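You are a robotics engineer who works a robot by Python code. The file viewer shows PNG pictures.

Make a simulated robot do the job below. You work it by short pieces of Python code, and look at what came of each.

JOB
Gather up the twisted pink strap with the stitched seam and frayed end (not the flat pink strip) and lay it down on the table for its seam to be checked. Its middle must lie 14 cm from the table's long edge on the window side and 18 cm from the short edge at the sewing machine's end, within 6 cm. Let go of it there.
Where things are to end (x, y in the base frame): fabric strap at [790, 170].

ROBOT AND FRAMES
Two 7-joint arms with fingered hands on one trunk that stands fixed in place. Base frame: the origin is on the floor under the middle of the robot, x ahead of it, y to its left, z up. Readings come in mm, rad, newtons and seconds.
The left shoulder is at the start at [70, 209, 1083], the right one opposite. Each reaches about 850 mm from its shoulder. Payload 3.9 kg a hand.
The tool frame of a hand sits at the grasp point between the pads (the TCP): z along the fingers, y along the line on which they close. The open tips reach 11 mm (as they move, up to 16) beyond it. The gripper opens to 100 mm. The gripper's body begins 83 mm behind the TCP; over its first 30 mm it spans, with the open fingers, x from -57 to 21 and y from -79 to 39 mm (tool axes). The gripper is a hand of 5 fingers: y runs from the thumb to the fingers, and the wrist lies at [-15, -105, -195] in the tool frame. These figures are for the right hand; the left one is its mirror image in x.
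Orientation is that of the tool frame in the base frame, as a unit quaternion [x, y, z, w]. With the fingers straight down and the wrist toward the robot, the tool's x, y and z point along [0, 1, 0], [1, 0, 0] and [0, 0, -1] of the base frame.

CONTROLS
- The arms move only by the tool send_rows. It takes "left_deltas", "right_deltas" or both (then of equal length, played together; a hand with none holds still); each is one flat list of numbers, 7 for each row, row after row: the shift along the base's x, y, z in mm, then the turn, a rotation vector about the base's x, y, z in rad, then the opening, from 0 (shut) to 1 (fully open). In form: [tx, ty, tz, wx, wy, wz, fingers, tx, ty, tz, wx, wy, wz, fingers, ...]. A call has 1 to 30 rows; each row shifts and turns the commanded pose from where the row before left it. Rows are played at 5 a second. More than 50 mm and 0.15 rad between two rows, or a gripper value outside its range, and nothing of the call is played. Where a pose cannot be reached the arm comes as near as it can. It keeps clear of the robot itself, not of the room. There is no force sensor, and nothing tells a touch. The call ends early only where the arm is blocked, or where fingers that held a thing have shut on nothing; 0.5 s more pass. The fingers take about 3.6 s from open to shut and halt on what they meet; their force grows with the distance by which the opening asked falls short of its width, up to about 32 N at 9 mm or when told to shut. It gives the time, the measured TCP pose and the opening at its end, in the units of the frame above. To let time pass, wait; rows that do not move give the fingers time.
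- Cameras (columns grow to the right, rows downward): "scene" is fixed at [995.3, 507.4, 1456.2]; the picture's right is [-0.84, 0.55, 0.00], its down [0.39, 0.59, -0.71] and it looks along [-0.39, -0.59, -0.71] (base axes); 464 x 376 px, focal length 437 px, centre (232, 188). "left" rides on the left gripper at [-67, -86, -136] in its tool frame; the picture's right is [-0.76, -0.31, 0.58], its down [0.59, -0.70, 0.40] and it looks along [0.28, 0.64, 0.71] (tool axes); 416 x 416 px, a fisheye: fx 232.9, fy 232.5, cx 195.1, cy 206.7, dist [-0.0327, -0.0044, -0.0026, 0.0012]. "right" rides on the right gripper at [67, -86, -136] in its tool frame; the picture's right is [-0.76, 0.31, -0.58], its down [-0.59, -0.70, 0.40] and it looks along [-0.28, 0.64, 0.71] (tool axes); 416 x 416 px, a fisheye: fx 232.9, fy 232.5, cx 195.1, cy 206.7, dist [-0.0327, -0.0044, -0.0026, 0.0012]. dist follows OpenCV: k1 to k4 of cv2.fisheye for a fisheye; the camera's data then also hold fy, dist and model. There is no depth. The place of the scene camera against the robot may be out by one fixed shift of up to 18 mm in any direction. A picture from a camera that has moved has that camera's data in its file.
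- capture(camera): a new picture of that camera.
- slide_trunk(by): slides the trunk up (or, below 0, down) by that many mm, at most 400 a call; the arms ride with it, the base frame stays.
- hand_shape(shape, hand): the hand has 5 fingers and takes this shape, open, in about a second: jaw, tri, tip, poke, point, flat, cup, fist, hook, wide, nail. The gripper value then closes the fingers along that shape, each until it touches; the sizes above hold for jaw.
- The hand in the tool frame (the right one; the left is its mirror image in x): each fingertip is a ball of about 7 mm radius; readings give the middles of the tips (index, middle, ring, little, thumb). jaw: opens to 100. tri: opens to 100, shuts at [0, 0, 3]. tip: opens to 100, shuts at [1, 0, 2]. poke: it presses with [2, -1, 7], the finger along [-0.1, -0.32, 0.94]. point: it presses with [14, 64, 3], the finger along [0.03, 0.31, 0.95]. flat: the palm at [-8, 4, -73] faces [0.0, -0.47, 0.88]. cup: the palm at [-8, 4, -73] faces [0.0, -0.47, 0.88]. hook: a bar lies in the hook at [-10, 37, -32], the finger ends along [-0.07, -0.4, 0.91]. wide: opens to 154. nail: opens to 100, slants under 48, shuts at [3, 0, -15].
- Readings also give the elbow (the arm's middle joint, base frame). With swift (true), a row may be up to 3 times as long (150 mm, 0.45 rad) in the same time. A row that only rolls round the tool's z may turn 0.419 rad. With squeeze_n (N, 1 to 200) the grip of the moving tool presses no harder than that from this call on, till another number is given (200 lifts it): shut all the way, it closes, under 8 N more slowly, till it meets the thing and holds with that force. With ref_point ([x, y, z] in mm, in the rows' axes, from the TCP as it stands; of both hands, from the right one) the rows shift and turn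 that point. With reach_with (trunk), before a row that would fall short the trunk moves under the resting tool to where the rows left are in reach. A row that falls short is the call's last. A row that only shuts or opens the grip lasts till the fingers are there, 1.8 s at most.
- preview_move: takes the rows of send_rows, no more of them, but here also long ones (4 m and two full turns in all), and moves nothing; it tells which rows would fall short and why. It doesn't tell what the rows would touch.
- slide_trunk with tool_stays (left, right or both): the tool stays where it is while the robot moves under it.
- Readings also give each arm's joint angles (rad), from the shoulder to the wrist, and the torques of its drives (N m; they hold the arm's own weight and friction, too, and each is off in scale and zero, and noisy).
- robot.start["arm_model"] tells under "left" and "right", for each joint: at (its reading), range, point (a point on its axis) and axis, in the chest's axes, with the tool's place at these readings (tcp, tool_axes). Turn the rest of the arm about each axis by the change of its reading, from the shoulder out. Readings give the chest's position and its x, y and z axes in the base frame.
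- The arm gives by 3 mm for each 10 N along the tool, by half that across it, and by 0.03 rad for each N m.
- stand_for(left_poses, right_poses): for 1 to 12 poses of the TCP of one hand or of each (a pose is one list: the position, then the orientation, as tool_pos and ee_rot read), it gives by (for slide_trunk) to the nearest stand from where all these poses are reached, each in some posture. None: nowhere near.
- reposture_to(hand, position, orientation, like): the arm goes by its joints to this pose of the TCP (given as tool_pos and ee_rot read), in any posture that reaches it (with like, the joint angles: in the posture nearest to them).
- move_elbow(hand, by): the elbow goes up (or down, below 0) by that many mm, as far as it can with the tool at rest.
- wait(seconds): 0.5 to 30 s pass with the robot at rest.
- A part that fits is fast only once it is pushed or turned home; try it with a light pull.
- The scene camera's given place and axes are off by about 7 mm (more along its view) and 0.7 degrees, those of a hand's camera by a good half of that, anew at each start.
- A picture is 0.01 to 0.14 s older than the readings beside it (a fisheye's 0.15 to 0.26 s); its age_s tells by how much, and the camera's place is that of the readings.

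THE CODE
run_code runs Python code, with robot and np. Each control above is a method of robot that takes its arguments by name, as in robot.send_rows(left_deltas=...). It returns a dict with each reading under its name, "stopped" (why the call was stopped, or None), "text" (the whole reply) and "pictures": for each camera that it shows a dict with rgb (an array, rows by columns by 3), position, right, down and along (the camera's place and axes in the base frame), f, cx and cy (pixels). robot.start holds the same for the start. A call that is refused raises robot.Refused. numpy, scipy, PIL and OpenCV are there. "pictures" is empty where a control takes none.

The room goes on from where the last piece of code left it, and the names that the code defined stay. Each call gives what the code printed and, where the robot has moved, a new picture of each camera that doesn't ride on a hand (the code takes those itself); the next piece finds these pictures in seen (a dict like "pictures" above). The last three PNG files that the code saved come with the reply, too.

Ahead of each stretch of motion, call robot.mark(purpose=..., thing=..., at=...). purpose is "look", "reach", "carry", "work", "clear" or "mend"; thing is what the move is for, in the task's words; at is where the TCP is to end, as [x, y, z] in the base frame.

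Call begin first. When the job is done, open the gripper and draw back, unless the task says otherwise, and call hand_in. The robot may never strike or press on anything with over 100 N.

Request:
begin()

```text
The code runs in /workdir/runs/start0.
t: 0.0
left_tool_pos: [560.8, 212.5, 951.3]
left_ee_rot: [0.694, 0.72, 0.0, 0.0]
left_opening: 99.7
left_shape: jaw
left_fingertips: [[-6.1, 54.8, -0.3], [11.4, 57.3, 3.9], [27.4, 57.8, 0.8], [42.6, 53.6, -20.9], [0.6, -58.3, 3.3]]
left_joint angles: [2.683, 0.757, 0.431, 1.998, 1.354, 0.85, -2.293]
left_joint torques: [12.87, -3.61, 5.06, -6.1, -0.45, -0.45, 0.04]
left_elbow: [190.3, 398.1, 1264.4]
right_tool_pos: [479.6, -139.4, 1044.1]
right_ee_rot: [0.695, 0.719, 0.0, 0.001]
right_opening: 99.9
right_shape: jaw
right_fingertips: [[6.4, 55.4, 0.2], [-10.7, 56.8, 4.6], [-27.6, 57.1, -0.2], [-43.4, 53.3, -21.1], [-0.2, -58.4, 3.1]]
right_joint angles: [2.67, 0.939, 0.902, 2.171, 1.251, 1.377, -2.431]
right_joint torques: [7.26, -5.79, 6.63, -4.9, -0.39, -0.43, -0.04]
right_elbow: [171.7, -428.5, 1242.0]
trunk travel left (down, up): [-725.0, 115.0]
chest position: [-0.2, 0.4, 1083.2]
chest axes: [[1.0, 0.0, 0.0], [0.0, 1.0, 0.0], [0.0, 0.0, 1.0]]
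at 0 s; pictures: scene
```

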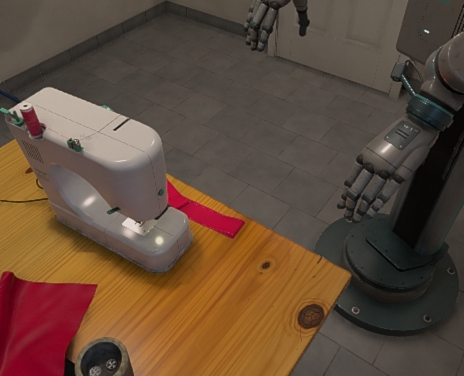

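```python
from PIL import Image
import cv2, os
print(robot.start.keys())
def save(p,name,s=2):
    im=Image.fromarray(p['rgb']); im=im.resize((im.width*s,im.height*s),Image.LANCZOS); im.save(name)
P={}
for c in ['scene','left','right']:
    r=robot.capture(camera=c)
    p=r['pictures'][c]; P[c]=p
    print(c,{k:v for k,v in p.items() if k!='rgb'})
    save(p,c+'0.png',2 if c!='scene' else 3)
print(r['text'])
```

```text
dict_keys(['stopped', 'text', 't', 'left_tool_pos', 'left_ee_rot', 'left_opening', 'left_shape', 'left_fingertips', 'left_joint angles', 'left_joint torques', 'left_elbow', 'right_tool_pos', 'right_ee_rot', 'right_opening', 'right_shape', 'right_fingertips', 'right_joint angles', 'right_joint torques', 'right_elbow', 'trunk travel left (down, up)', 'chest position', 'chest axes', 'pictures', 'arm_model'])
scene {'position': array([ 995.3,  507.4, 1456.2]), 'right': array([-0.8351,  0.5502,  0.    ]), 'down': array([ 0.3897,  0.5915, -0.7059]), 'along': array([-0.3883, -0.5894, -0.7084]), 'f': 436.6, 'cx': 232.0, 'cy': 188.0, 'age_s': 0.071}
left {'position': array([ 476.7,  142.4, 1088.2]), 'right': array([-0.2797, -0.7675, -0.5767]), 'down': array([-0.7232,  0.5636, -0.399 ]), 'along': array([ 0.6313,  0.3054, -0.7128]), 'f': 232.9, 'cx': 195.1, 'cy': 206.7, 'fy': 232.5, 'dist': array([-0.0327, -0.0044, -0.0026,  0.0012]), 'model': 'fisheye', 'age_s': 0.228}
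right {'position': array([ 390.8,  -74.5, 1180.3]), 'right': array([ 0.3323, -0.7461,  0.5771]), 'down': array([-0.6827, -0.6123, -0.3985]), 'along': array([ 0.6507, -0.2615, -0.7129]), 'f': 232.9, 'cx': 195.1, 'cy': 206.7, 'fy': 232.5, 'dist': array([-0.0327, -0.0044, -0.0026,  0.0012]), 'model': 'fisheye', 'age_s': 0.233}
taken
at 0 s; pictures: scene0.png, left0.png, right0.png
```

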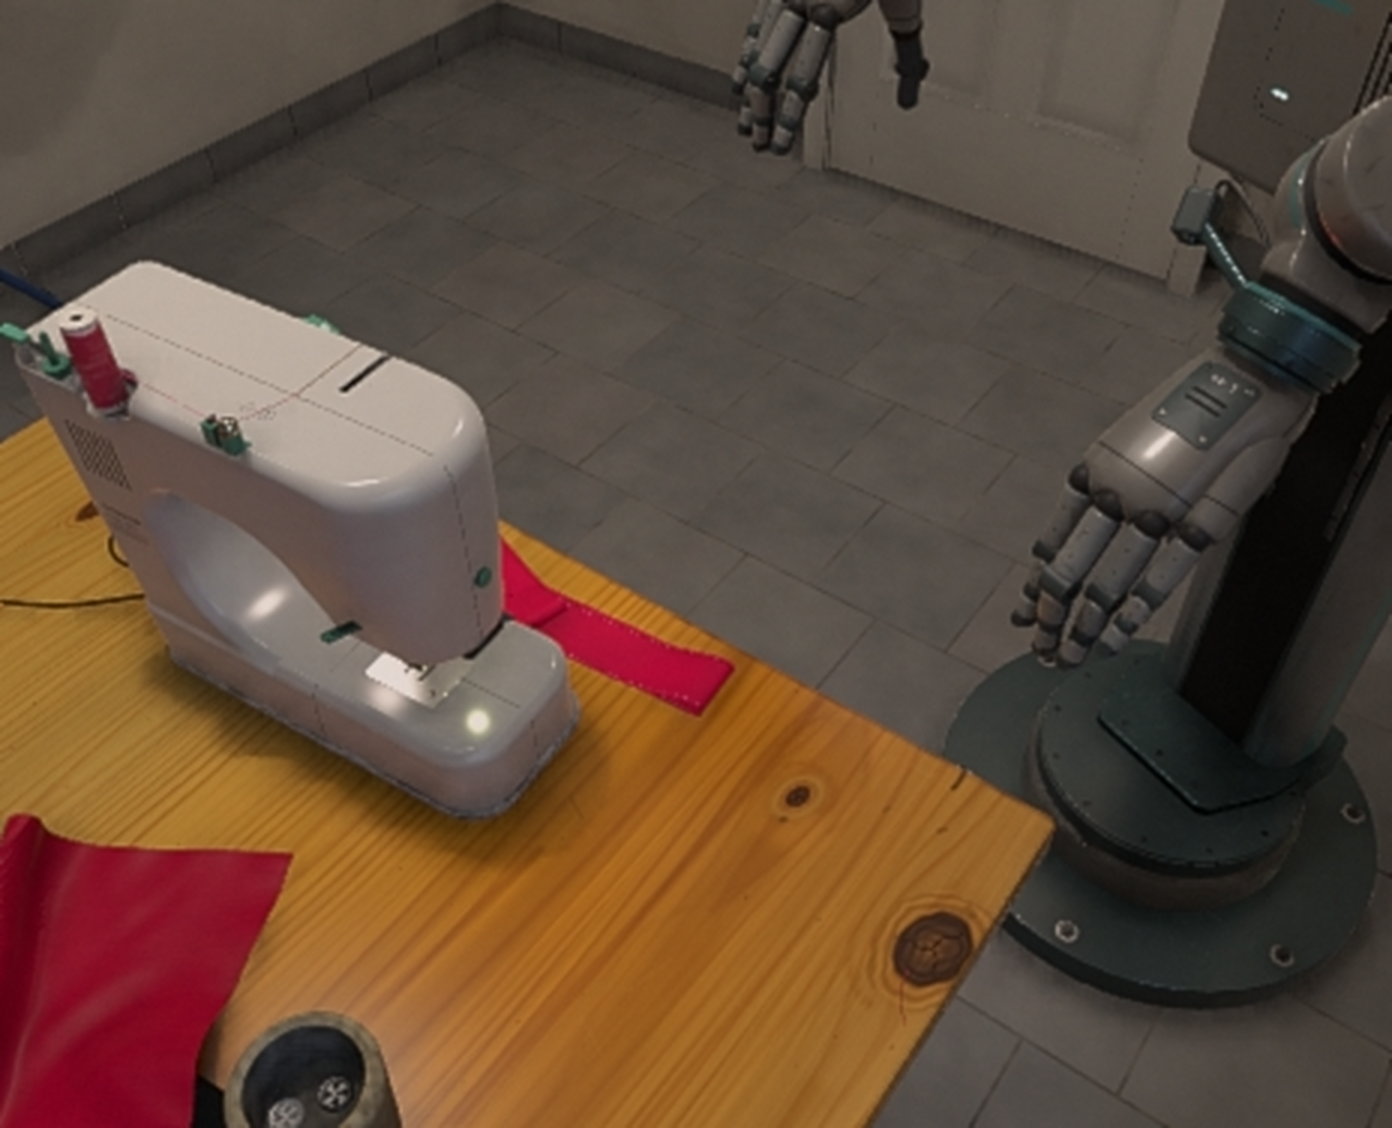

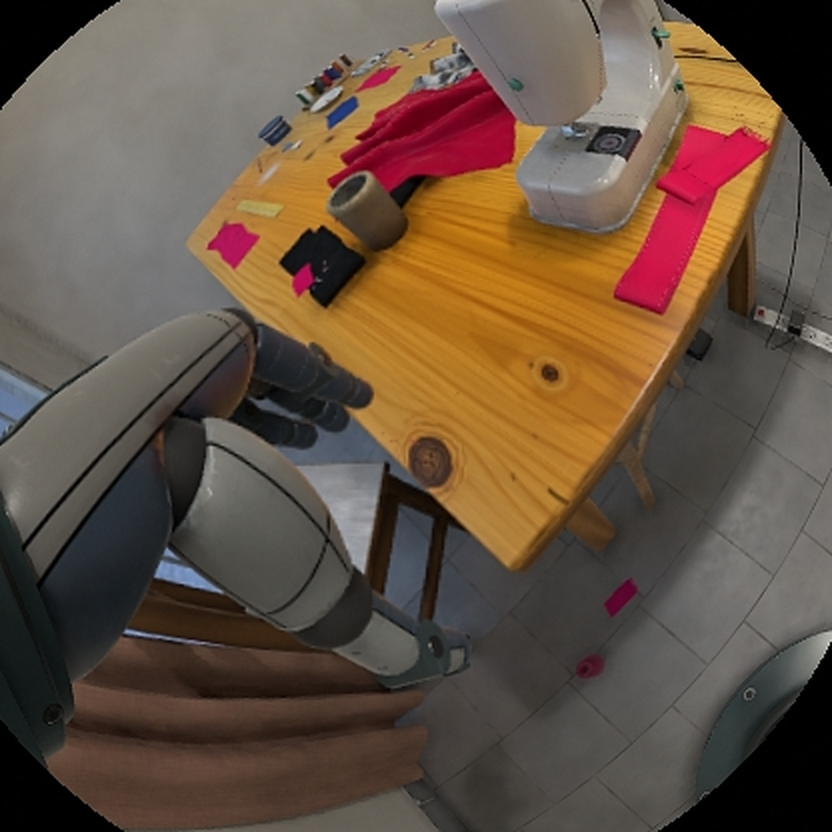

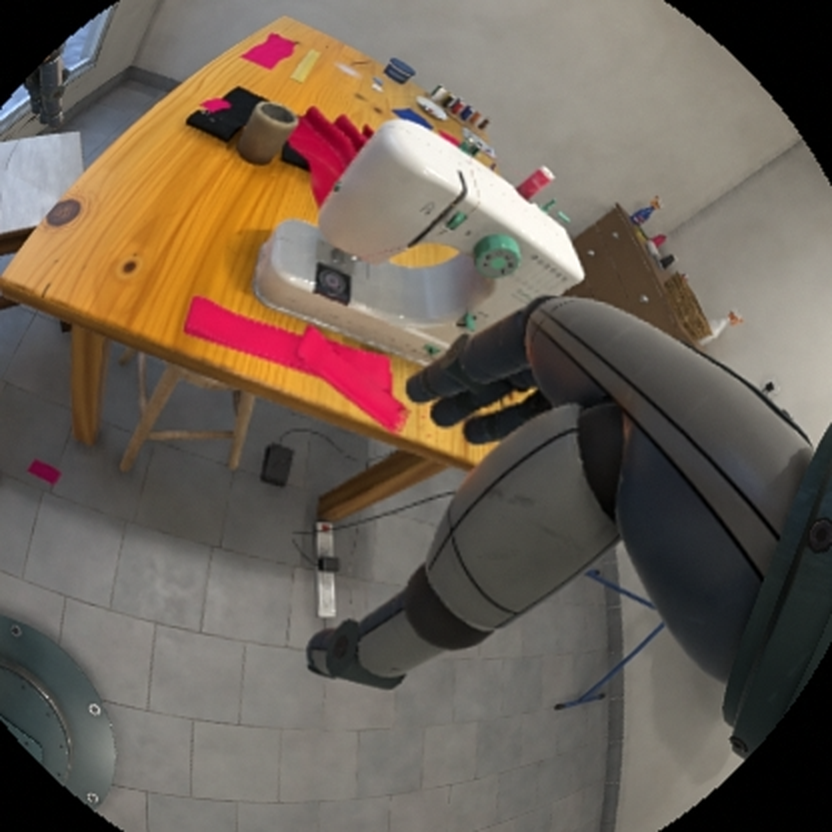

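```python
def crop(p,box,name,s=8):
    im=Image.fromarray(p['rgb']).crop(box); im=im.resize((im.width*s,im.height*s),Image.BICUBIC); im.save(name)
crop(P['left'],(295,50,400,165),'a.png',9)
crop(P['right'],(85,135,215,225),'b.png',9)
def ray(p,u,v):
    if p.get('model')=='fisheye':
        K=np.array([[p['f'],0,p['cx']],[0,p['fy'],p['cy']],[0,0,1.]])
        x=(u-p['cx'])/p['f'];y=(v-p['cy'])/p['fy'];td=np.hypot(x,y);t=td;k=p['dist']
        for i in range(30): t=td/(1+k[0]*t**2+k[1]*t**4+k[2]*t**6+k[3]*t**8)
        d=np.array([x/td*np.sin(t),y/td*np.sin(t),np.cos(t)])
    else:
        d=np.array([(u-p['cx'])/p['f'],(v-p['cy'])/p['f'],1]);d/=np.linalg.norm(d)
    return np.array(p['position']), d[0]*p['right']+d[1]*p['down']+d[2]*p['along']
def onz(p,u,v,z):
    o,d=ray(p,u,v); return o+d*(z-o[2])/d[2]
def tri(*obs):
    A=np.zeros((3,3));b=np.zeros(3);rs=[]
    for p,u,v in obs:
        o,d=ray(p,u,v);d=d/np.linalg.norm(d);M=np.eye(3)-np.outer(d,d);A+=M;b+=M@o;rs.append((o,M))
    x=np.linalg.solve(A,b);return x.round(1),[round(np.linalg.norm(M@(x-o)),1) for o,M in rs]
def proj(p,X):
    X=np.asarray(X,float);D=X-p['position'];x=D@p['right'];y=D@p['down'];z=D@p['along']
    if p.get('model')=='fisheye':
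        r=np.hypot(x,y);t=np.arctan2(r,z);k=p['dist'];td=t*(1+k[0]*t**2+k[1]*t**4+k[2]*t**6+k[3]*t**8)
        return np.stack([p['cx']+p['f']*td*x/r,p['cy']+p['fy']*td*y/r],-1)
    return np.stack([p['cx']+p['f']*x/z,p['cy']+p['f']*y/z],-1)
S,L,R=P['scene'],P['left'],P['right']
print('knot small',tri((S,797/3,796/3),(L,549/2,372/2),(R,129/2,266/2)))
print('knot big',tri((S,932/3,948/3),(L,431/2,461/2),(R,63/2,212/2)))
print('strip corner',tri((S,699/3,714/3),(L,615/2,296/2),(R,193/2,296/2)))
print('strip corner2',tri((S,735/3,667/3),(L,662/2,313/2),(R,184/2,331/2)))
print('table corner',tri((S,1053/3,820/3),(L,513/2,567/2)))
```

```text
knot small (array([686. , 135.4, 771. ]), [np.float64(10.4), np.float64(5.1), np.float64(7.8)])
knot big (array([683.4, 261.5, 767.9]), [np.float64(10.5), np.float64(4.8), np.float64(7.0)])
strip corner (array([703.7,  51.2, 778.9]), [np.float64(10.3), np.float64(4.0), np.float64(8.2)])
strip corner2 (array([662. ,  30.6, 778.4]), [np.float64(11.1), np.float64(5.5), np.float64(9.5)])
table corner (array([564.1, 239. , 771.9]), [np.float64(8.4), np.float64(8.4)])
at 0 s; pictures: a.png, b.png
```

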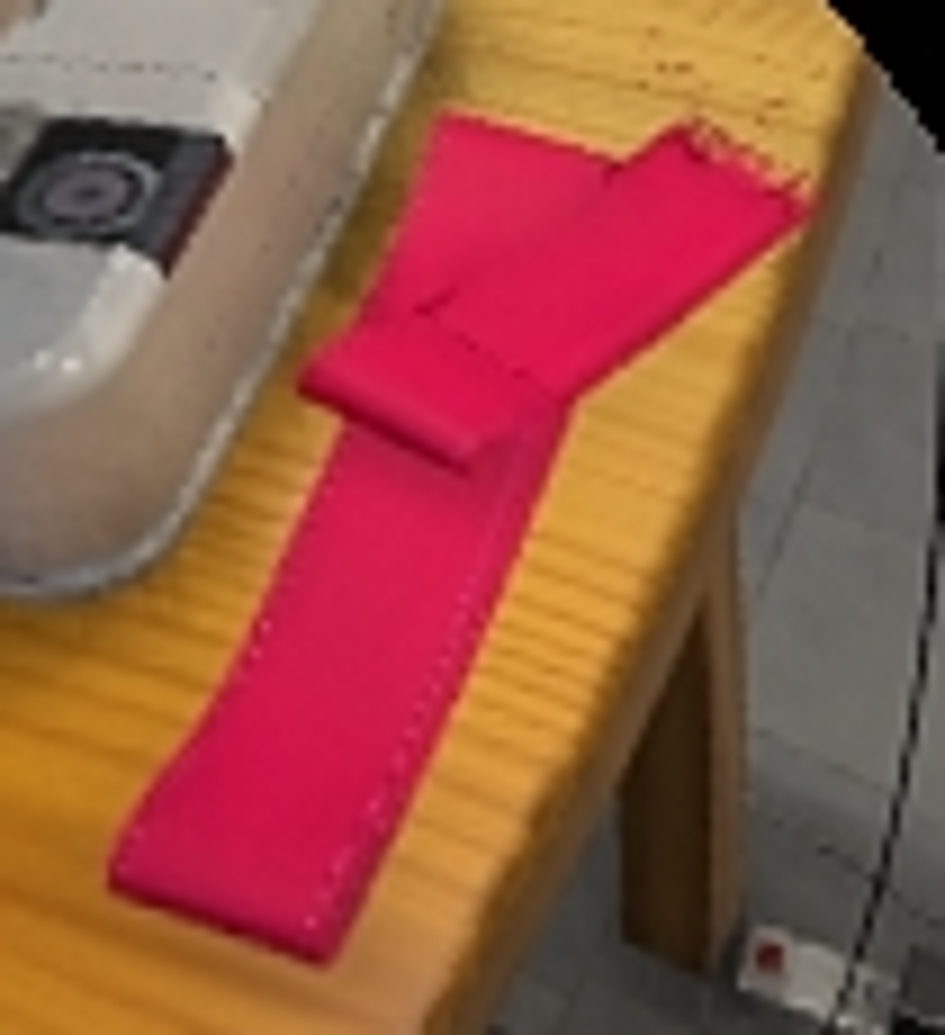

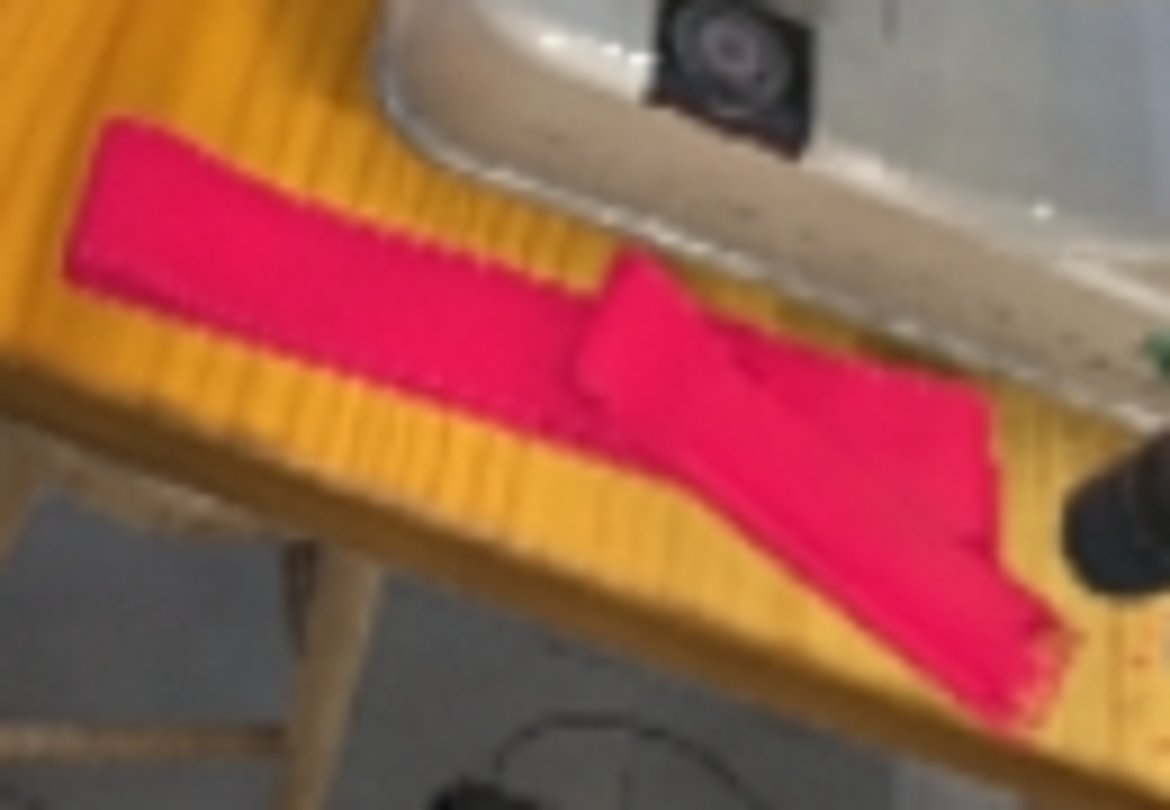

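```python
from PIL import ImageDraw
def ortho(p,z,xr,yr,s=1,grid=50,img=None):
    xs=np.arange(xr[1],xr[0],-1/s);ys=np.arange(yr[1],yr[0],-1/s)
    X,Y=np.meshgrid(xs,ys,indexing='ij');Q=np.stack([X,Y,np.full_like(X,z)],-1)
    uv=proj(p,Q).astype(np.float32)-0.5
    im=cv2.remap(p['rgb'] if img is None else img,uv[...,0],uv[...,1],cv2.INTER_CUBIC)
    im=Image.fromarray(im);d=ImageDraw.Draw(im,'RGBA')
    if grid:
        for x in range(int(np.ceil(xr[0]/grid))*grid,xr[1],grid):
            d.line([(0,(xr[1]-x)*s),(im.width,(xr[1]-x)*s)],fill=(255,255,255,60));d.text((2,(xr[1]-x)*s),str(x),fill='white')
        for y in range(int(np.ceil(yr[0]/grid))*grid,yr[1],grid):
            d.line([((yr[1]-y)*s,0),((yr[1]-y)*s,im.height)],fill=(255,255,255,60));d.text(((yr[1]-y)*s+2,2),str(y),fill='white')
    return im
for n,p in P.items(): ortho(p,770,(500,1200),(-400,450),1.2).save('o_'+n+'.png')
```

```text
at 0 s; pictures: o_scene.png, o_left.png, o_right.png
```

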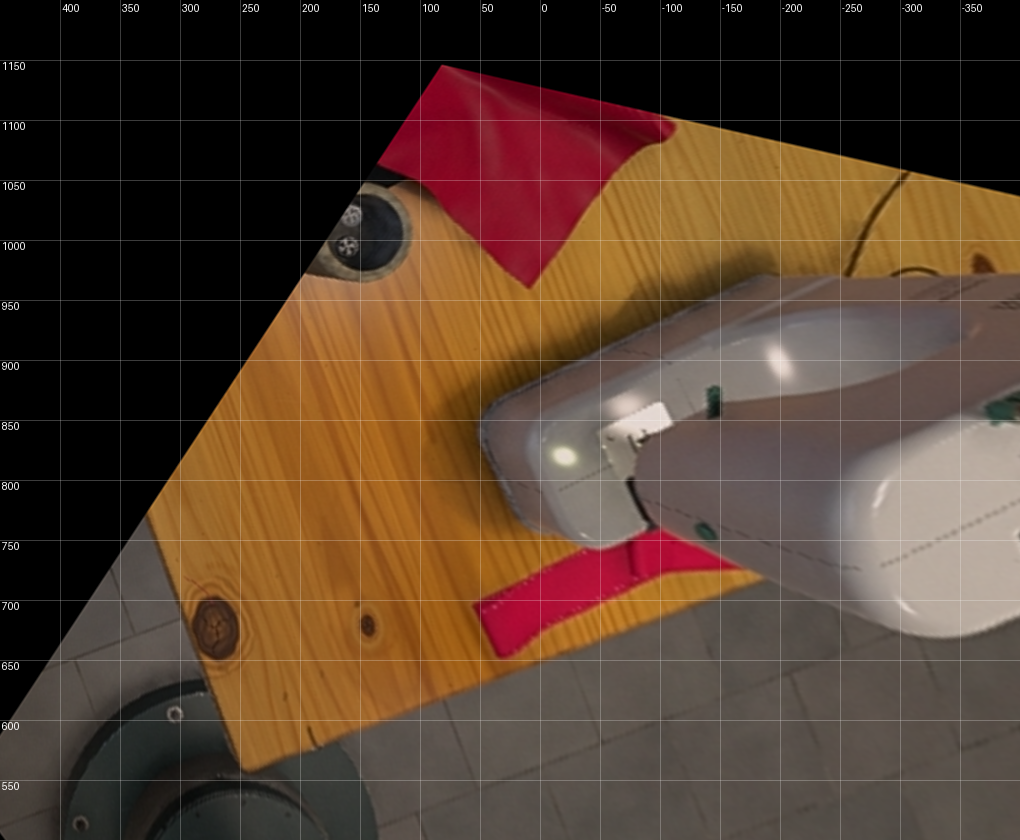

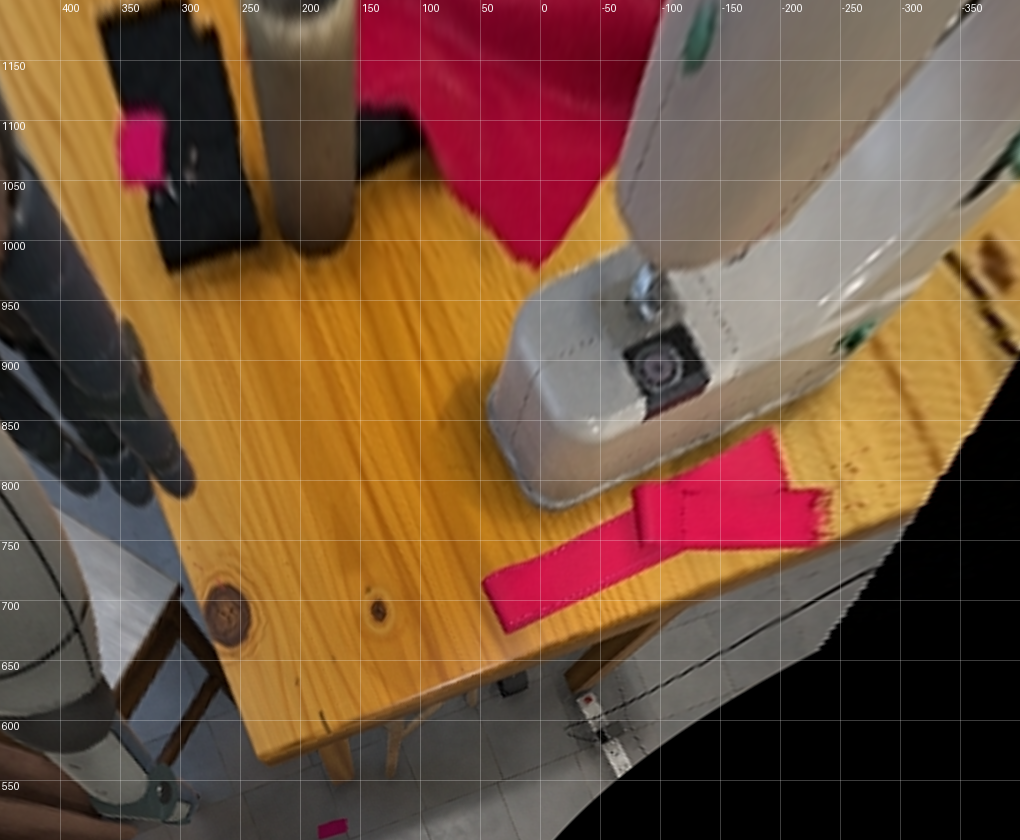

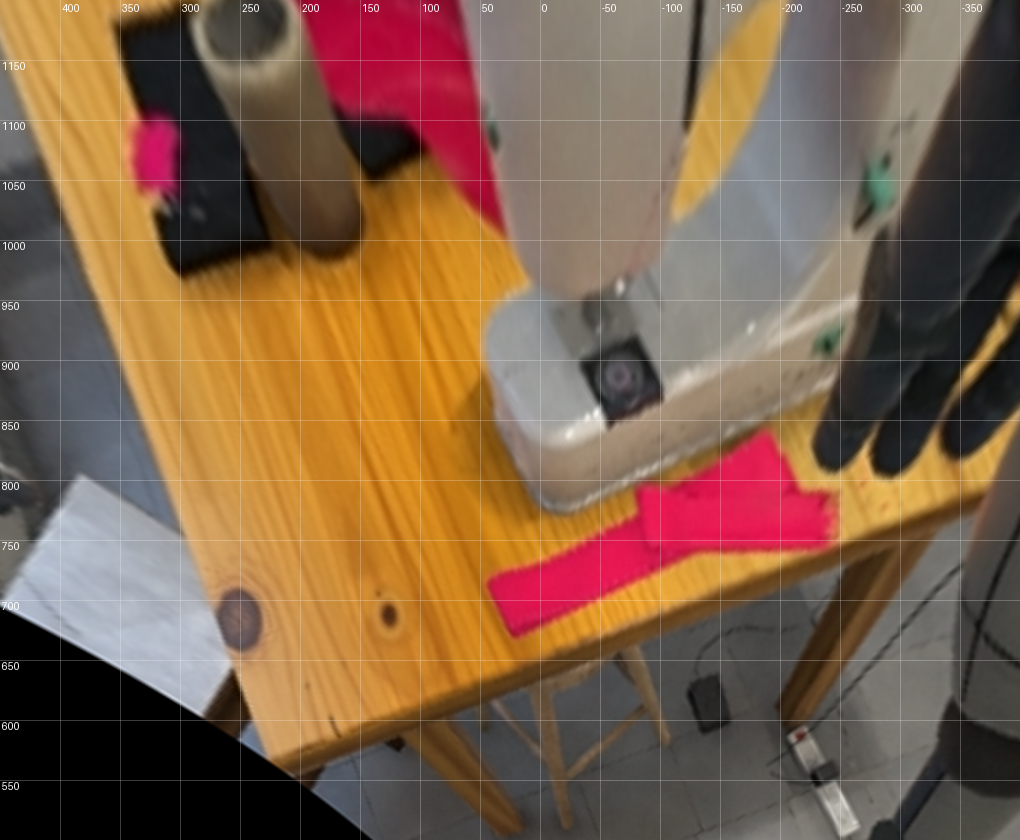

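```python
def avg(c,n=6):
    ps=[robot.capture(camera=c)['pictures'][c] for i in range(n)]
    p=dict(ps[-1]);p['rgb']=np.mean([q['rgb'] for q in ps],0).round().astype(np.uint8);return p
l=lambda u,v:(L,295+u/9,50+v/9)
r_=lambda u,v:(R,85+u/9,135+v/9)
print('knot small',tri((L,549/2,372/2),(R,129/2,266/2)))
print('knot big',tri((L,431/2,461/2),(R,63/2,212/2)))
print('speck',tri(l(675,68),r_(1140,660)))
print('strip far-left',tri(l(108,875),r_(108,120)))
print('strip near-left',tri(l(330,955),r_(65,270)))
print('strip far-right',tri(l(440,112),r_(988,395)))
print('strap fold far',tri(l(302,380),r_(630,250)))
print('strap fold near',tri(l(475,455),r_(580,365)))
print('strap fray far',tri(l(692,122),r_(1070,625)))
print('strap fray near',tri(l(808,208),r_(1010,735)))
print('bobbin',tri(l(88,192),r_(727,50)))
print('lever',tri((L,662/2,35/2),(R,467/2,322/2)))
print('button',tri((L,680/2,87/2),(R,431/2,350/2)))
print('green knob on head',tri((L,516/2,85/2),(R,337/2,187/2)))
print('slot top',tri((S,343/3,390/3),(R,460/2,172/2)))
print('spool',tri((S,78/3,318/3),(R,548/2,172/2)))
q=[0.7071,0.7071,0,0]
for h in ['left','right']:
    for pos in ([768,-200,778],[790,130,778],[790,170,778],[768,-130,778]):
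        print(h,pos,robot.stand_for(**{h+'_poses':[pos+q]})['text'])
ortho(L,775,(640,900),(-300,80),3,50).save('a.png');ortho(R,775,(640,900),(-300,80),3,50).save('b.png')
crop(S,(155,165,255,245),'c.png',10)
```

```text
knot small (array([699.5, 134.5, 757.2]), [np.float64(1.7), np.float64(1.7)])
knot big (array([696. , 265. , 754.4]), [np.float64(1.2), np.float64(1.2)])
speck (array([ 822.5, -278.4,  751.8]), [np.float64(4.5), np.float64(4.5)])
strip far-left (array([718.9,  46.2, 765.8]), [np.float64(1.3), np.float64(1.3)])
strip near-left (array([675.1,  24.9, 765.7]), [np.float64(0.9), np.float64(0.9)])
strip far-right (array([ 842.5, -189.6,  770.6]), [np.float64(0.7), np.float64(0.7)])
strap fold far (array([795.2, -80.8, 768.7]), [np.float64(0.2), np.float64(0.2)])
strap fold near (array([746.9, -89.4, 771.8]), [np.float64(1.2), np.float64(1.2)])
strap fray far (array([ 796.6, -246.4,  764. ]), [np.float64(0.0), np.float64(0.0)])
strap fray near (array([ 757.7, -247.4,  755.5]), [np.float64(0.7), np.float64(0.7)])
bobbin (array([835.4, -65.3, 813.3]), [np.float64(1.4), np.float64(1.4)])
lever (array([ 876.4, -226.3,  873.1]), [np.float64(0.4), np.float64(0.4)])
button (array([ 879.4, -228.1,  796.8]), [np.float64(0.3), np.float64(0.3)])
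green knob on head (array([ 8.349e+02, -8.000e-01,  9.216e+02]), [np.float64(1.2), np.float64(1.2)])
slot top (array([ 842.2,  -83. , 1018.9]), [np.float64(6.0), np.float64(6.0)])
spool (array([ 949.2, -158.1, 1063.3]), [np.float64(5.4), np.float64(5.4)])
left [768, -200, 778] by: None
left [790, 130, 778] by: None
left [790, 170, 778] by: None
left [768, -130, 778] by: None
right [768, -200, 778] by: -100.0
right [790, 130, 778] by: None
right [790, 170, 778] by: None
right [768, -130, 778] by: -100.0
at 0 s; pictures: scene, a.png, b.png, c.png
```

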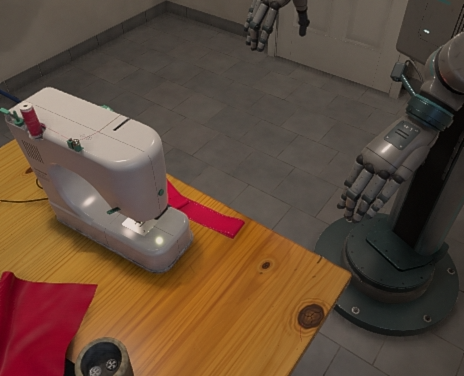

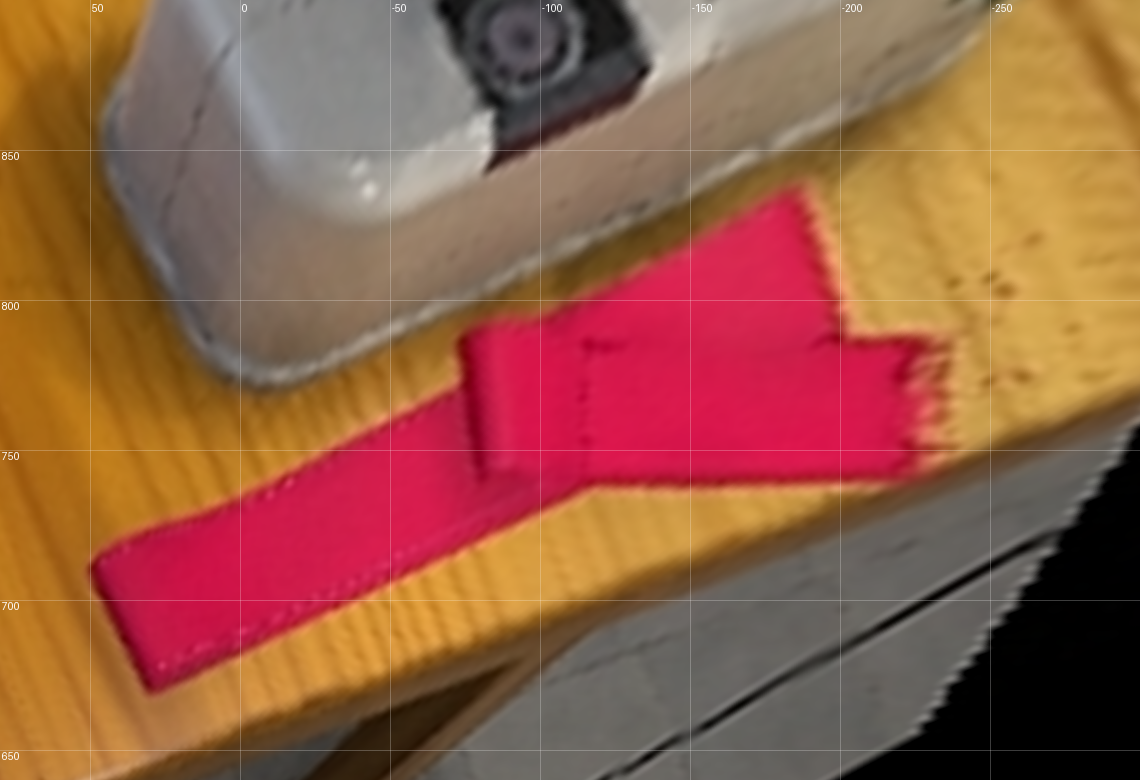

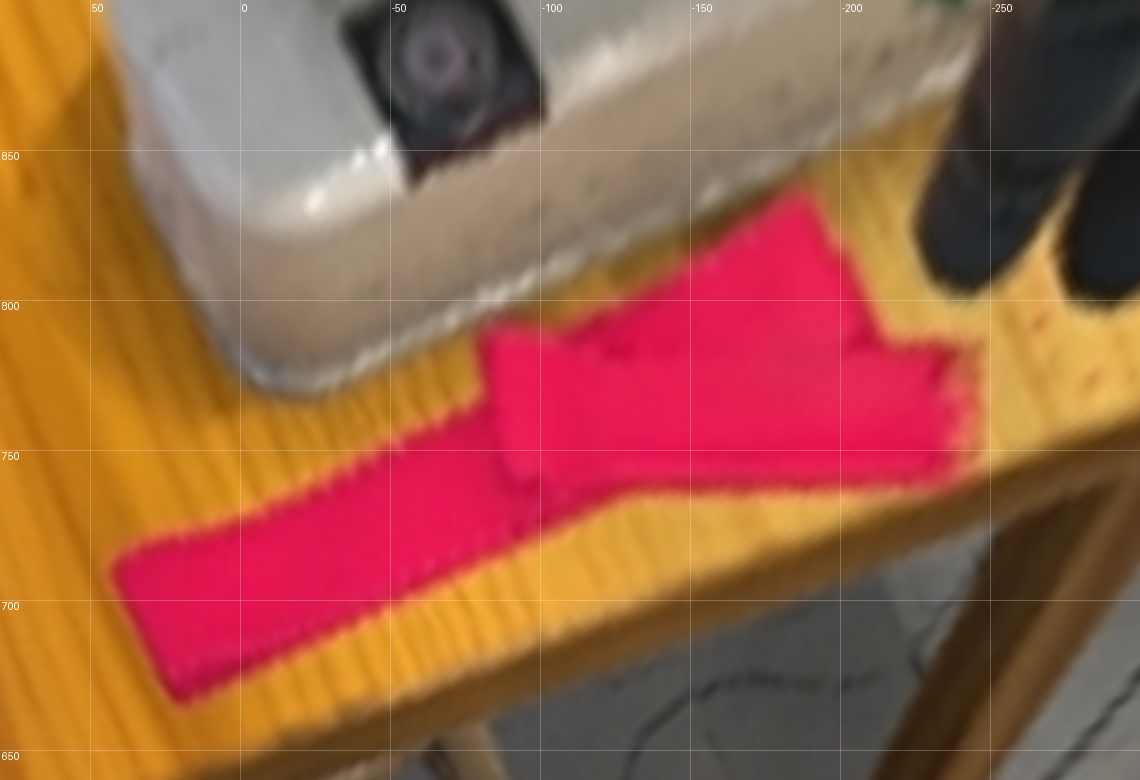

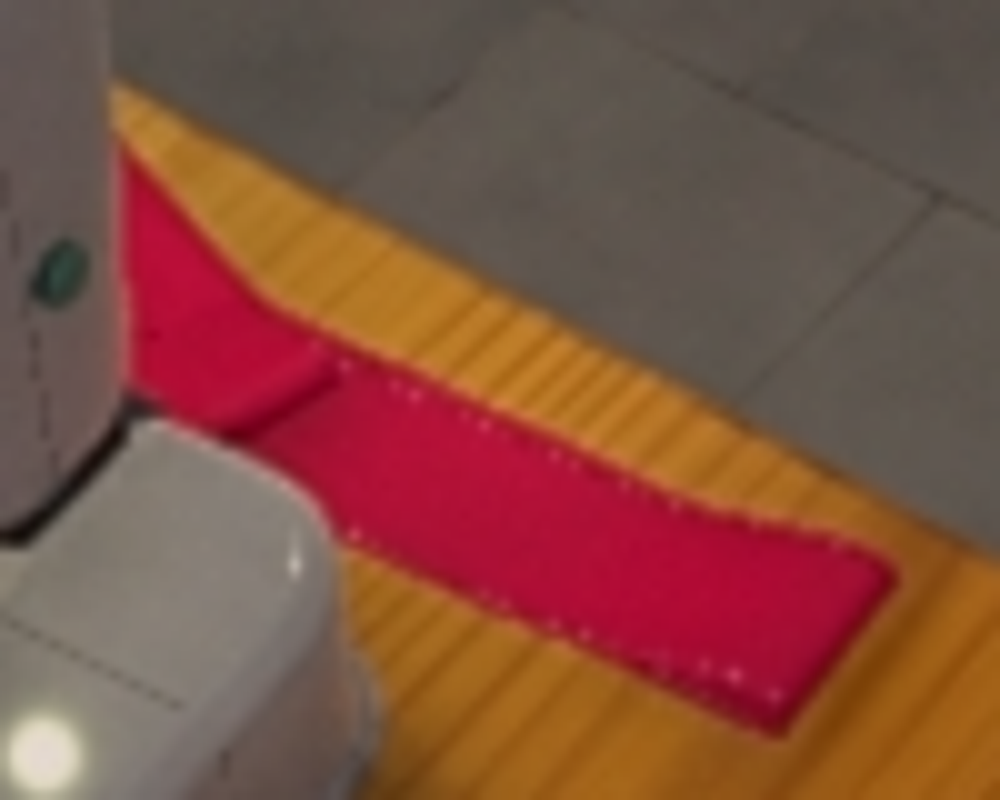

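```python
La=avg('left',8);Ra=avg('right',8)
crop(La,(95,10,265,160),'a.png',7)
crop(Ra,(85,0,260,100),'b.png',7)
def enh(p,box,name,s=9,ch=0,lo=150,hi=255):
    a=p['rgb'][box[1]:box[3],box[0]:box[2]].astype(np.float32)
    a=cv2.resize(a,None,fx=s,fy=s,interpolation=cv2.INTER_CUBIC)
    g=a[...,ch] if ch<3 else a@np.array([.299,.587,.114],np.float32)
    Image.fromarray(np.clip((g-lo)/(hi-lo)*255,0,255).astype(np.uint8)).save(name)
enh(La,(295,50,400,165),'c.png',9,3,55,115)
import json
print(robot.start['arm_model'])
```

```text
{'left': {'at': [2.6824, 0.75695, 0.43057, 1.99875, 1.35368, 0.84963, -2.29249], 'range': [[-1.15192, 2.96706], [-0.40143, 2.56563], [-2.56563, 2.56563], [0.03491, 2.51327], [-2.86234, 2.86234], [-2.86234, 2.86234], [-3.00197, 3.00197]], 'point': [[70.0, 139.5, 0.0], [70.0, 208.7, 0.0], [97.8, 268.1, 56.3], [190.8, 397.6, 183.4], [289.0, 351.9, 155.8], [454.6, 223.4, 63.5], [487.7, 224.5, 19.6]], 'axis': [[0.0, -1.0, 0.0], [-0.8964, 0.0, 0.4432], [-0.3222, -0.6867, -0.6516], [0.0977, 0.6606, -0.7444], [-0.723, 0.5611, 0.403], [0.1984, 0.5792, 0.7907], [-0.6016, -0.0205, 0.7986]], 'slides': [False, False, False, False, False, False, False], 'tcp': [560.3, 212.0, -131.5], 'tool_axes': [[-0.0341, 0.9994, -0.0001], [0.9994, 0.0341, 0.0001], [0.0001, 0.0, -1.0]]}, 'right': {'at': [2.67088, 0.93811, 0.90303, 2.17119, 1.25123, 1.37776, -2.43124], 'range': [[-1.15192, 2.96706], [-0.40143, 2.56563], [-2.56563, 2.56563], [0.03491, 2.51327], [-2.86234, 2.86234], [-2.86234, 2.86234], [-3.00197, 3.00197]], 'point': [[70.0, -139.5, 0.0], [70.0, -208.7, 0.0], [93.2, -278.5, 45.6], [172.2, -427.3, 160.3], [251.1, -348.9, 171.0], [375.0, -156.8, 156.4], [408.1, -155.6, 112.5]], 'axis': [[0.0, -1.0, 0.0], [0.8912, 0.0, -0.4535], [0.2682, -0.8065, 0.527], [-0.4733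, 0.3662, 0.8012], [0.5408, 0.8387, -0.0638], [-0.1724, 0.6513, -0.739], [0.6015, 0.0211, -0.7986]], 'slides': [False, False, False, False, False, False, False], 'tcp': [479.6, -138.1, -38.5], 'tool_axes': [[-0.0344, 0.9994, 0.0004], [0.9994, 0.0344, 0.0001], [0.0001, 0.0004, -1.0]]}}
at 0 s; pictures: a.png, b.png, c.png
```

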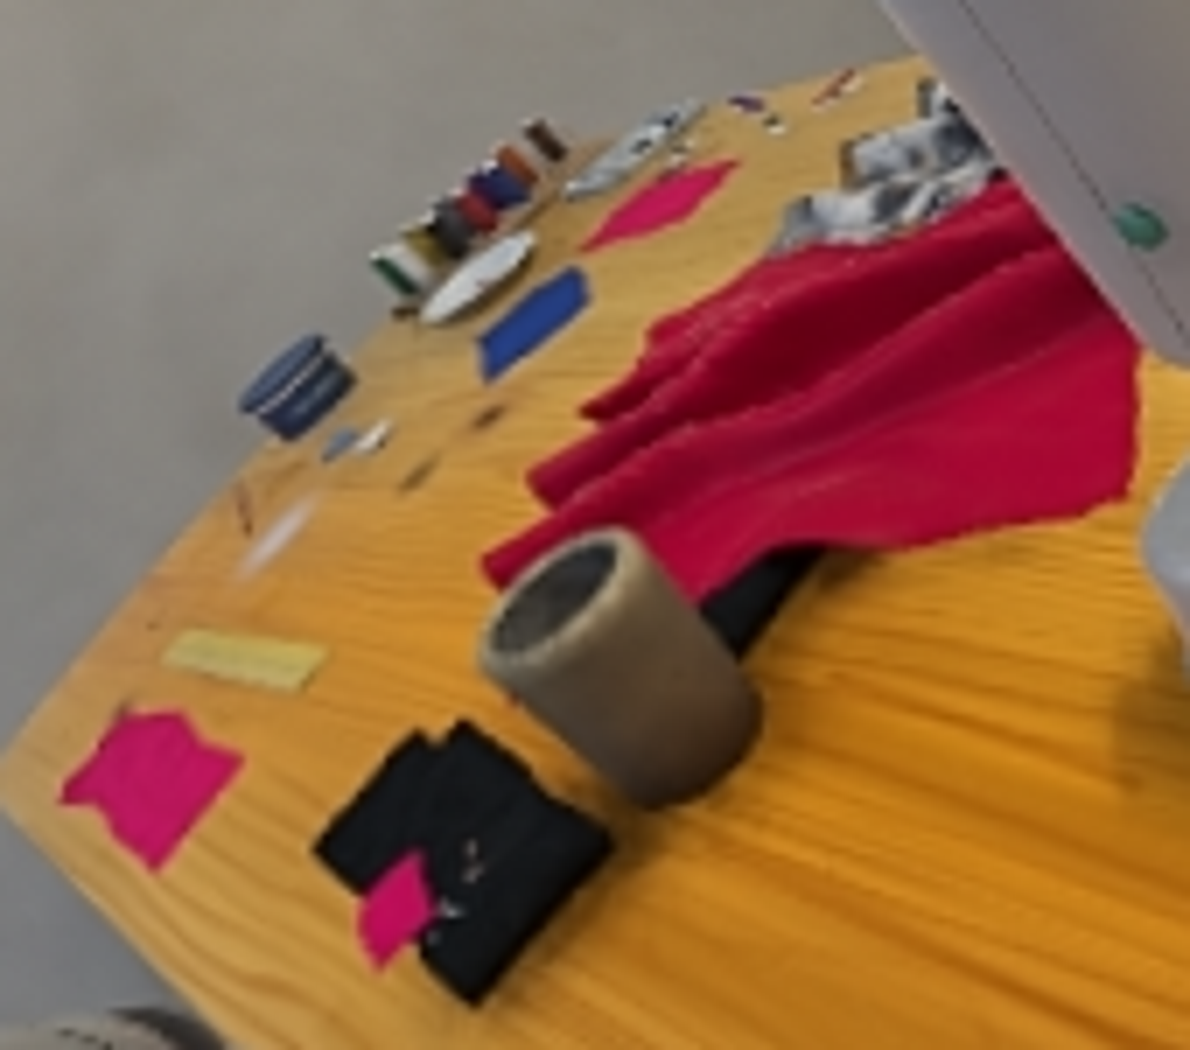

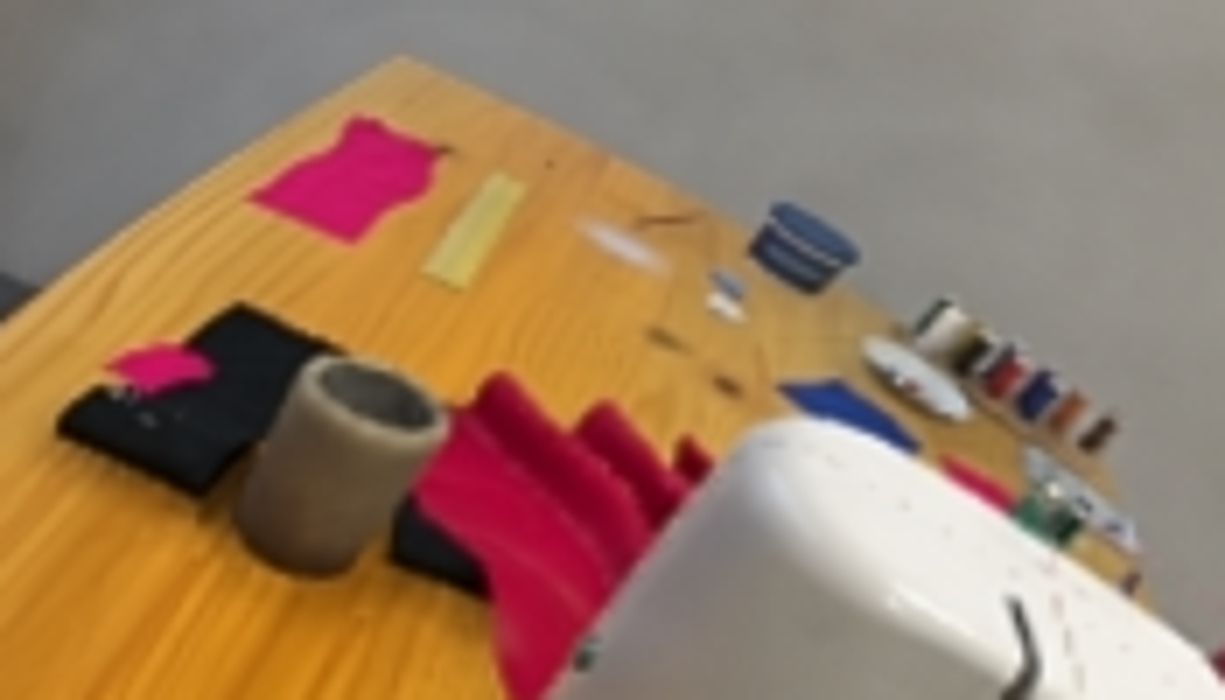

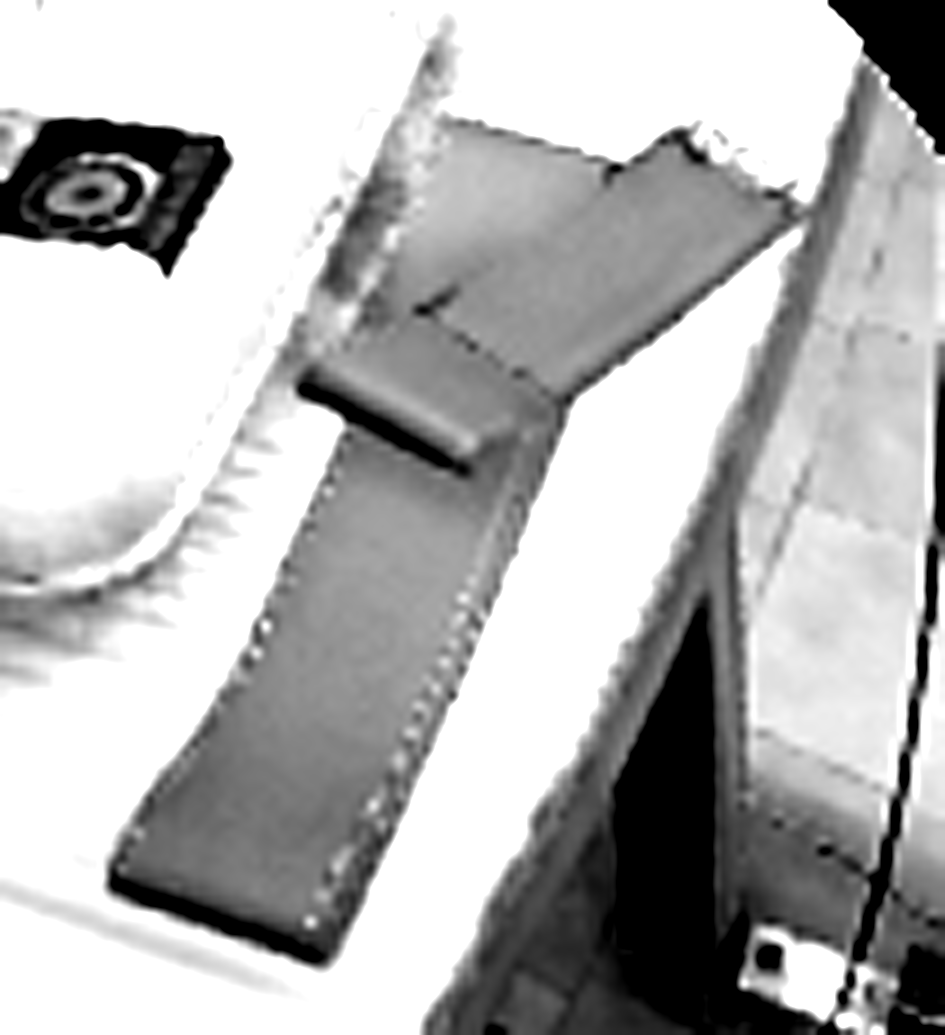

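```python
from scipy.spatial.transform import Rotation as Rot, Slerp
R0=Rot.from_matrix(np.array([[0,1,0],[1,0,0],[0,0,-1.]]).T)
def ori(yaw,pitch=0,side=0):
    return Rot.from_euler('z',yaw,degrees=True)*Rot.from_euler('y',-pitch,degrees=True)*Rot.from_euler('x',side,degrees=True)*R0
def pose(p,*a): return list(map(float,p))+list(ori(*a).as_quat())
st=robot.start
def big(p0,r0,wps,g=1):
    out=[]
    for p,r in wps:
        out+=list(np.array(p)-p0)+list((r*r0.inv()).as_rotvec())+[g];p0=np.array(p);r0=r
    return [float(x) for x in out]
for pl in [([790,170,785],27,40),([780,160,785],27,40),([780,160,785],27,35),([775,150,785],27,30),([790,170,785],27,50)]:
    print(pl,robot.stand_for(right_poses=[pose([772,-110,764],10,0),pose(*pl)])['text'])
p0=np.array(st['right_tool_pos']);r0=Rot.from_quat(st['right_ee_rot']);dz=np.array([0,0,170])
print(robot.preview_move(right_deltas=big(p0,r0,[(dz+[730,-120,850],ori(10)),(dz+[772,-110,764],ori(10)),(dz+[740,-110,930],ori(10,10)),(dz+[700,60,930],ori(20,30)),(dz+[780,160,900],ori(27,45)),(dz+[780,160,785],ori(27,40))]))['text'])
print(robot.preview_move(left_deltas=[0,0,170,0,0,0,1])['text'])
```

```text
([790, 170, 785], 27, 40) by: None
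([780, 160, 785], 27, 40) by: None
([780, 160, 785], 27, 35) by: None
([775, 150, 785], 27, 30) by: None
([790, 170, 785], 27, 50) by: None
right hand would fall short: row 1, 2, 3 (row 1: joint 7 at its end (1 is at the shoulder); short by 5.0 mm and 0.0 rad; another posture of the arm reaches the last pose; with reach_with the robot looks for a place from which the rows are in reach)
right fingertips at the last pose, as now bent (base frame): [[815.0, 186.0, 991.0], [826.0, 173.0, 989.0], [832.0, 156.0, 992.0], [824.0, 135.0, 1006.0], [742.0, 142.0, 916.0]]
every row is in reach
left fingertips at the last pose, as now bent (base frame): [[615.0, 208.0, 1122.0], [617.0, 225.0, 1118.0], [617.0, 242.0, 1122.0], [613.0, 257.0, 1143.0], [502.0, 210.0, 1119.0]]
at 0 s; pictures: scene
```

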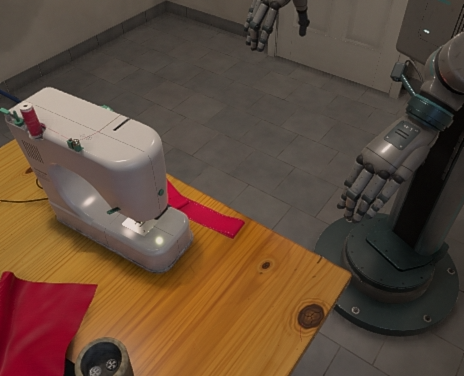

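```python
from scipy.optimize import least_squares
AM=st['arm_model']
def fk(h,q):
    m=AM[h];Rm=np.eye(3);t=np.zeros(3);pts=[]
    for i in range(7):
        a=np.array(m['axis'][i]);a=a/np.linalg.norm(a);p=np.array(m['point'][i])
        pts.append(Rm@p+t)
        Ri=Rot.from_rotvec(a*(q[i]-m['at'][i])).as_matrix()
        t=t+Rm@(p-Ri@p);Rm=Rm@Ri
    return Rm@np.array(m['tcp'])+t, Rot.from_matrix(Rm@np.array(m['tool_axes']).T), np.array(pts)
def ik(h,p,r,cz,q0,w=0.3):
    rg=np.array(AM[h]['range']);pt=np.array(p,float)-[0,0,cz]
    def f(q):
        P_,R_,_=fk(h,q);return np.r_[P_-pt,200*(R_*r.inv()).as_rotvec(),w*(q-q0)]
    s=least_squares(f,np.clip(q0,rg[:,0]+.04,rg[:,1]-.04),bounds=(rg[:,0]+.03,rg[:,1]-.03))
    return s.x,np.linalg.norm(s.fun[:6]),fk(h,s.x)[2][[3,5]]+[0,0,cz]
np.set_printoptions(precision=2,suppress=True,linewidth=160)
def trace(h,wps,cz):
    q=np.array(AM[h]['at'])
    for w in wps:
        q,e,el=ik(h,w[0],ori(*w[1:]),cz,q);print(w,q,round(e,1),el.round().tolist())
trace('right',[([600,-130,860],5),([730,-120,850],10),([772,-110,764],10),([740,-110,930],10,10),([700,60,930],20,30),([780,160,900],27,45),([780,160,785],27,40)],913)
print()
trace('left',[([650,50,900],5,0,-20),([730,-80,850],10,5,-35),([772,-110,764],10,5,-35),([740,-110,930],10,5,-35),([700,60,930],20,5,-35),([790,170,900],27,5,-35),([790,170,765],27,5,-35)],953)
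for pl in [([760,140,785],27,40),([770,150,785],27,40),([770,150,785],27,50),([780,160,785],27,55),([790,170,785],27,62),([750,140,785],27,30)]:
    print('R',pl,robot.stand_for(right_poses=[pose(*pl)])['text'])
for pl in [([772,-110,764],10,0),([772,-110,764],10,4),([772,-110,764],10,8),([772,-130,764],0,0),([772,-130,764],0,4),([772,-130,764],0,0,15)]:
    print('R',pl,robot.stand_for(right_poses=[pose(*pl)])['text'])
for pl in [([772,-110,764],10,5,-35),([772,-110,764],10,10,-35),([772,-110,764],10,0,-50),([772,-110,764],0,15,-25),([772,-110,764],0,25,-10),([735,-40,764],21,4,-15),([750,-70,764],21,4,-25),([772,-110,764],-30,25,0),([772,-110,764],-80,0,45)]:
    print('L',pl,robot.stand_for(left_poses=[pose(*pl)])['text'])
```

```text
([600, -130, 860], 5) [ 2.38  0.71  0.96  1.73  1.34  1.19 -2.59] 0.0 [[244.0, -378.0, 1071.0], [497.0, -154.0, 1055.0]]
([730, -120, 850], 10) [ 2.09  0.4   1.02  1.06  1.57  1.08 -2.97] 6.2 [[317.0, -297.0, 1036.0], [622.0, -151.0, 1042.0]]
([772, -110, 764], 10) [ 1.87  0.28  1.03  0.84  1.57  0.94 -2.97] 9.3 [[346.0, -263.0, 982.0], [660.0, -140.0, 954.0]]
([740, -110, 930], 10, 10) [ 2.17  0.39  1.07  1.03  1.55  1.05 -2.97] 0.0 [[306.0, -295.0, 1057.0], [607.0, -149.0, 1104.0]]
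([700, 60, 930], 20, 30) [ 2.11  0.35  1.23  1.42  0.89  0.81 -2.22] 0.0 [[316.0, -282.0, 1048.0], [528.0, -19.0, 1046.0]]
([780, 160, 900], 27, 45) [ 1.77  0.02  1.37  0.89  0.47  0.46 -1.96] 0.0 [[354.0, -184.0, 964.0], [598.0, 50.0, 963.0]]
([780, 160, 785], 27, 40) [ 1.58 -0.02  1.37  0.83  0.3   0.43 -1.88] 0.0 [[358.0, -175.0, 910.0], [603.0, 53.0, 867.0]]

([650, 50, 900], 5, 0, -20) [ 2.37  0.48  0.83  1.53  1.7   0.83 -2.24] 0.0 [[270.0, 321.0, 1129.0], [538.0, 121.0, 1078.0]]
([730, -80, 850], 10, 5, -35) [ 2.06  0.13  0.87  1.16  1.58  0.5  -1.74] 0.0 [[334.0, 225.0, 1071.0], [592.0, 22.0, 991.0]]
([772, -110, 764], 10, 5, -35) [ 1.73 -0.06  0.93  0.72  1.65  0.47 -1.96] 0.0 [[355.0, 167.0, 981.0], [634.0, -8.0, 905.0]]
([740, -110, 930], 10, 5, -35) [ 2.06  0.04  1.01  0.92  1.71  0.73 -2.05] 0.0 [[332.0, 195.0, 1076.0], [602.0, -8.0, 1071.0]]
([700, 60, 930], 20, 5, -35) [ 2.36  0.49  0.8   1.51  1.47  0.65 -1.7 ] 0.0 [[272.0, 325.0, 1125.0], [547.0, 136.0, 1071.0]]
([790, 170, 900], 27, 5, -35) [ 2.09  0.51  0.87  1.09  1.63  0.65 -2.05] 0.0 [[307.0, 329.0, 1068.0], [629.0, 227.0, 1041.0]]
([790, 170, 765], 27, 5, -35) [ 1.89  0.5   0.81  1.13  1.36  0.4  -1.66] 0.0 [[326.0, 329.0, 1017.0], [629.0, 227.0, 906.0]]
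R ([760, 140, 785], 27, 40) by: -200.0
R ([770, 150, 785], 27, 40) by: -200.0
R ([770, 150, 785], 27, 50) by: -200.0
R ([780, 160, 785], 27, 55) by: -200.0
R ([790, 170, 785], 27, 62) by: -300.0
R ([750, 140, 785], 27, 30) by: -200.0
R ([772, -110, 764], 10, 0) by: None
R ([772, -110, 764], 10, 4) by: -100.0
R ([772, -110, 764], 10, 8) by: -100.0
R ([772, -130, 764], 0, 0) by: None
R ([772, -130, 764], 0, 4) by: -100.0
R ([772, -130, 764], 0, 0, 15) by: None
L ([772, -110, 764], 10, 5, -35) by: None
L ([772, -110, 764], 10, 10, -35) by: -200.0
L ([772, -110, 764], 10, 0, -50) by: None
L ([772, -110, 764], 0, 15, -25) by: None
L ([772, -110, 764], 0, 25, -10) by: -200.0
L ([735, -40, 764], 21, 4, -15) by: -100.0
L ([750, -70, 764], 21, 4, -25) by: -100.0
L ([772, -110, 764], -30, 25, 0) by: None
L ([772, -110, 764], -80, 0, 45) by: None
at 0 s; pictures: scene
```

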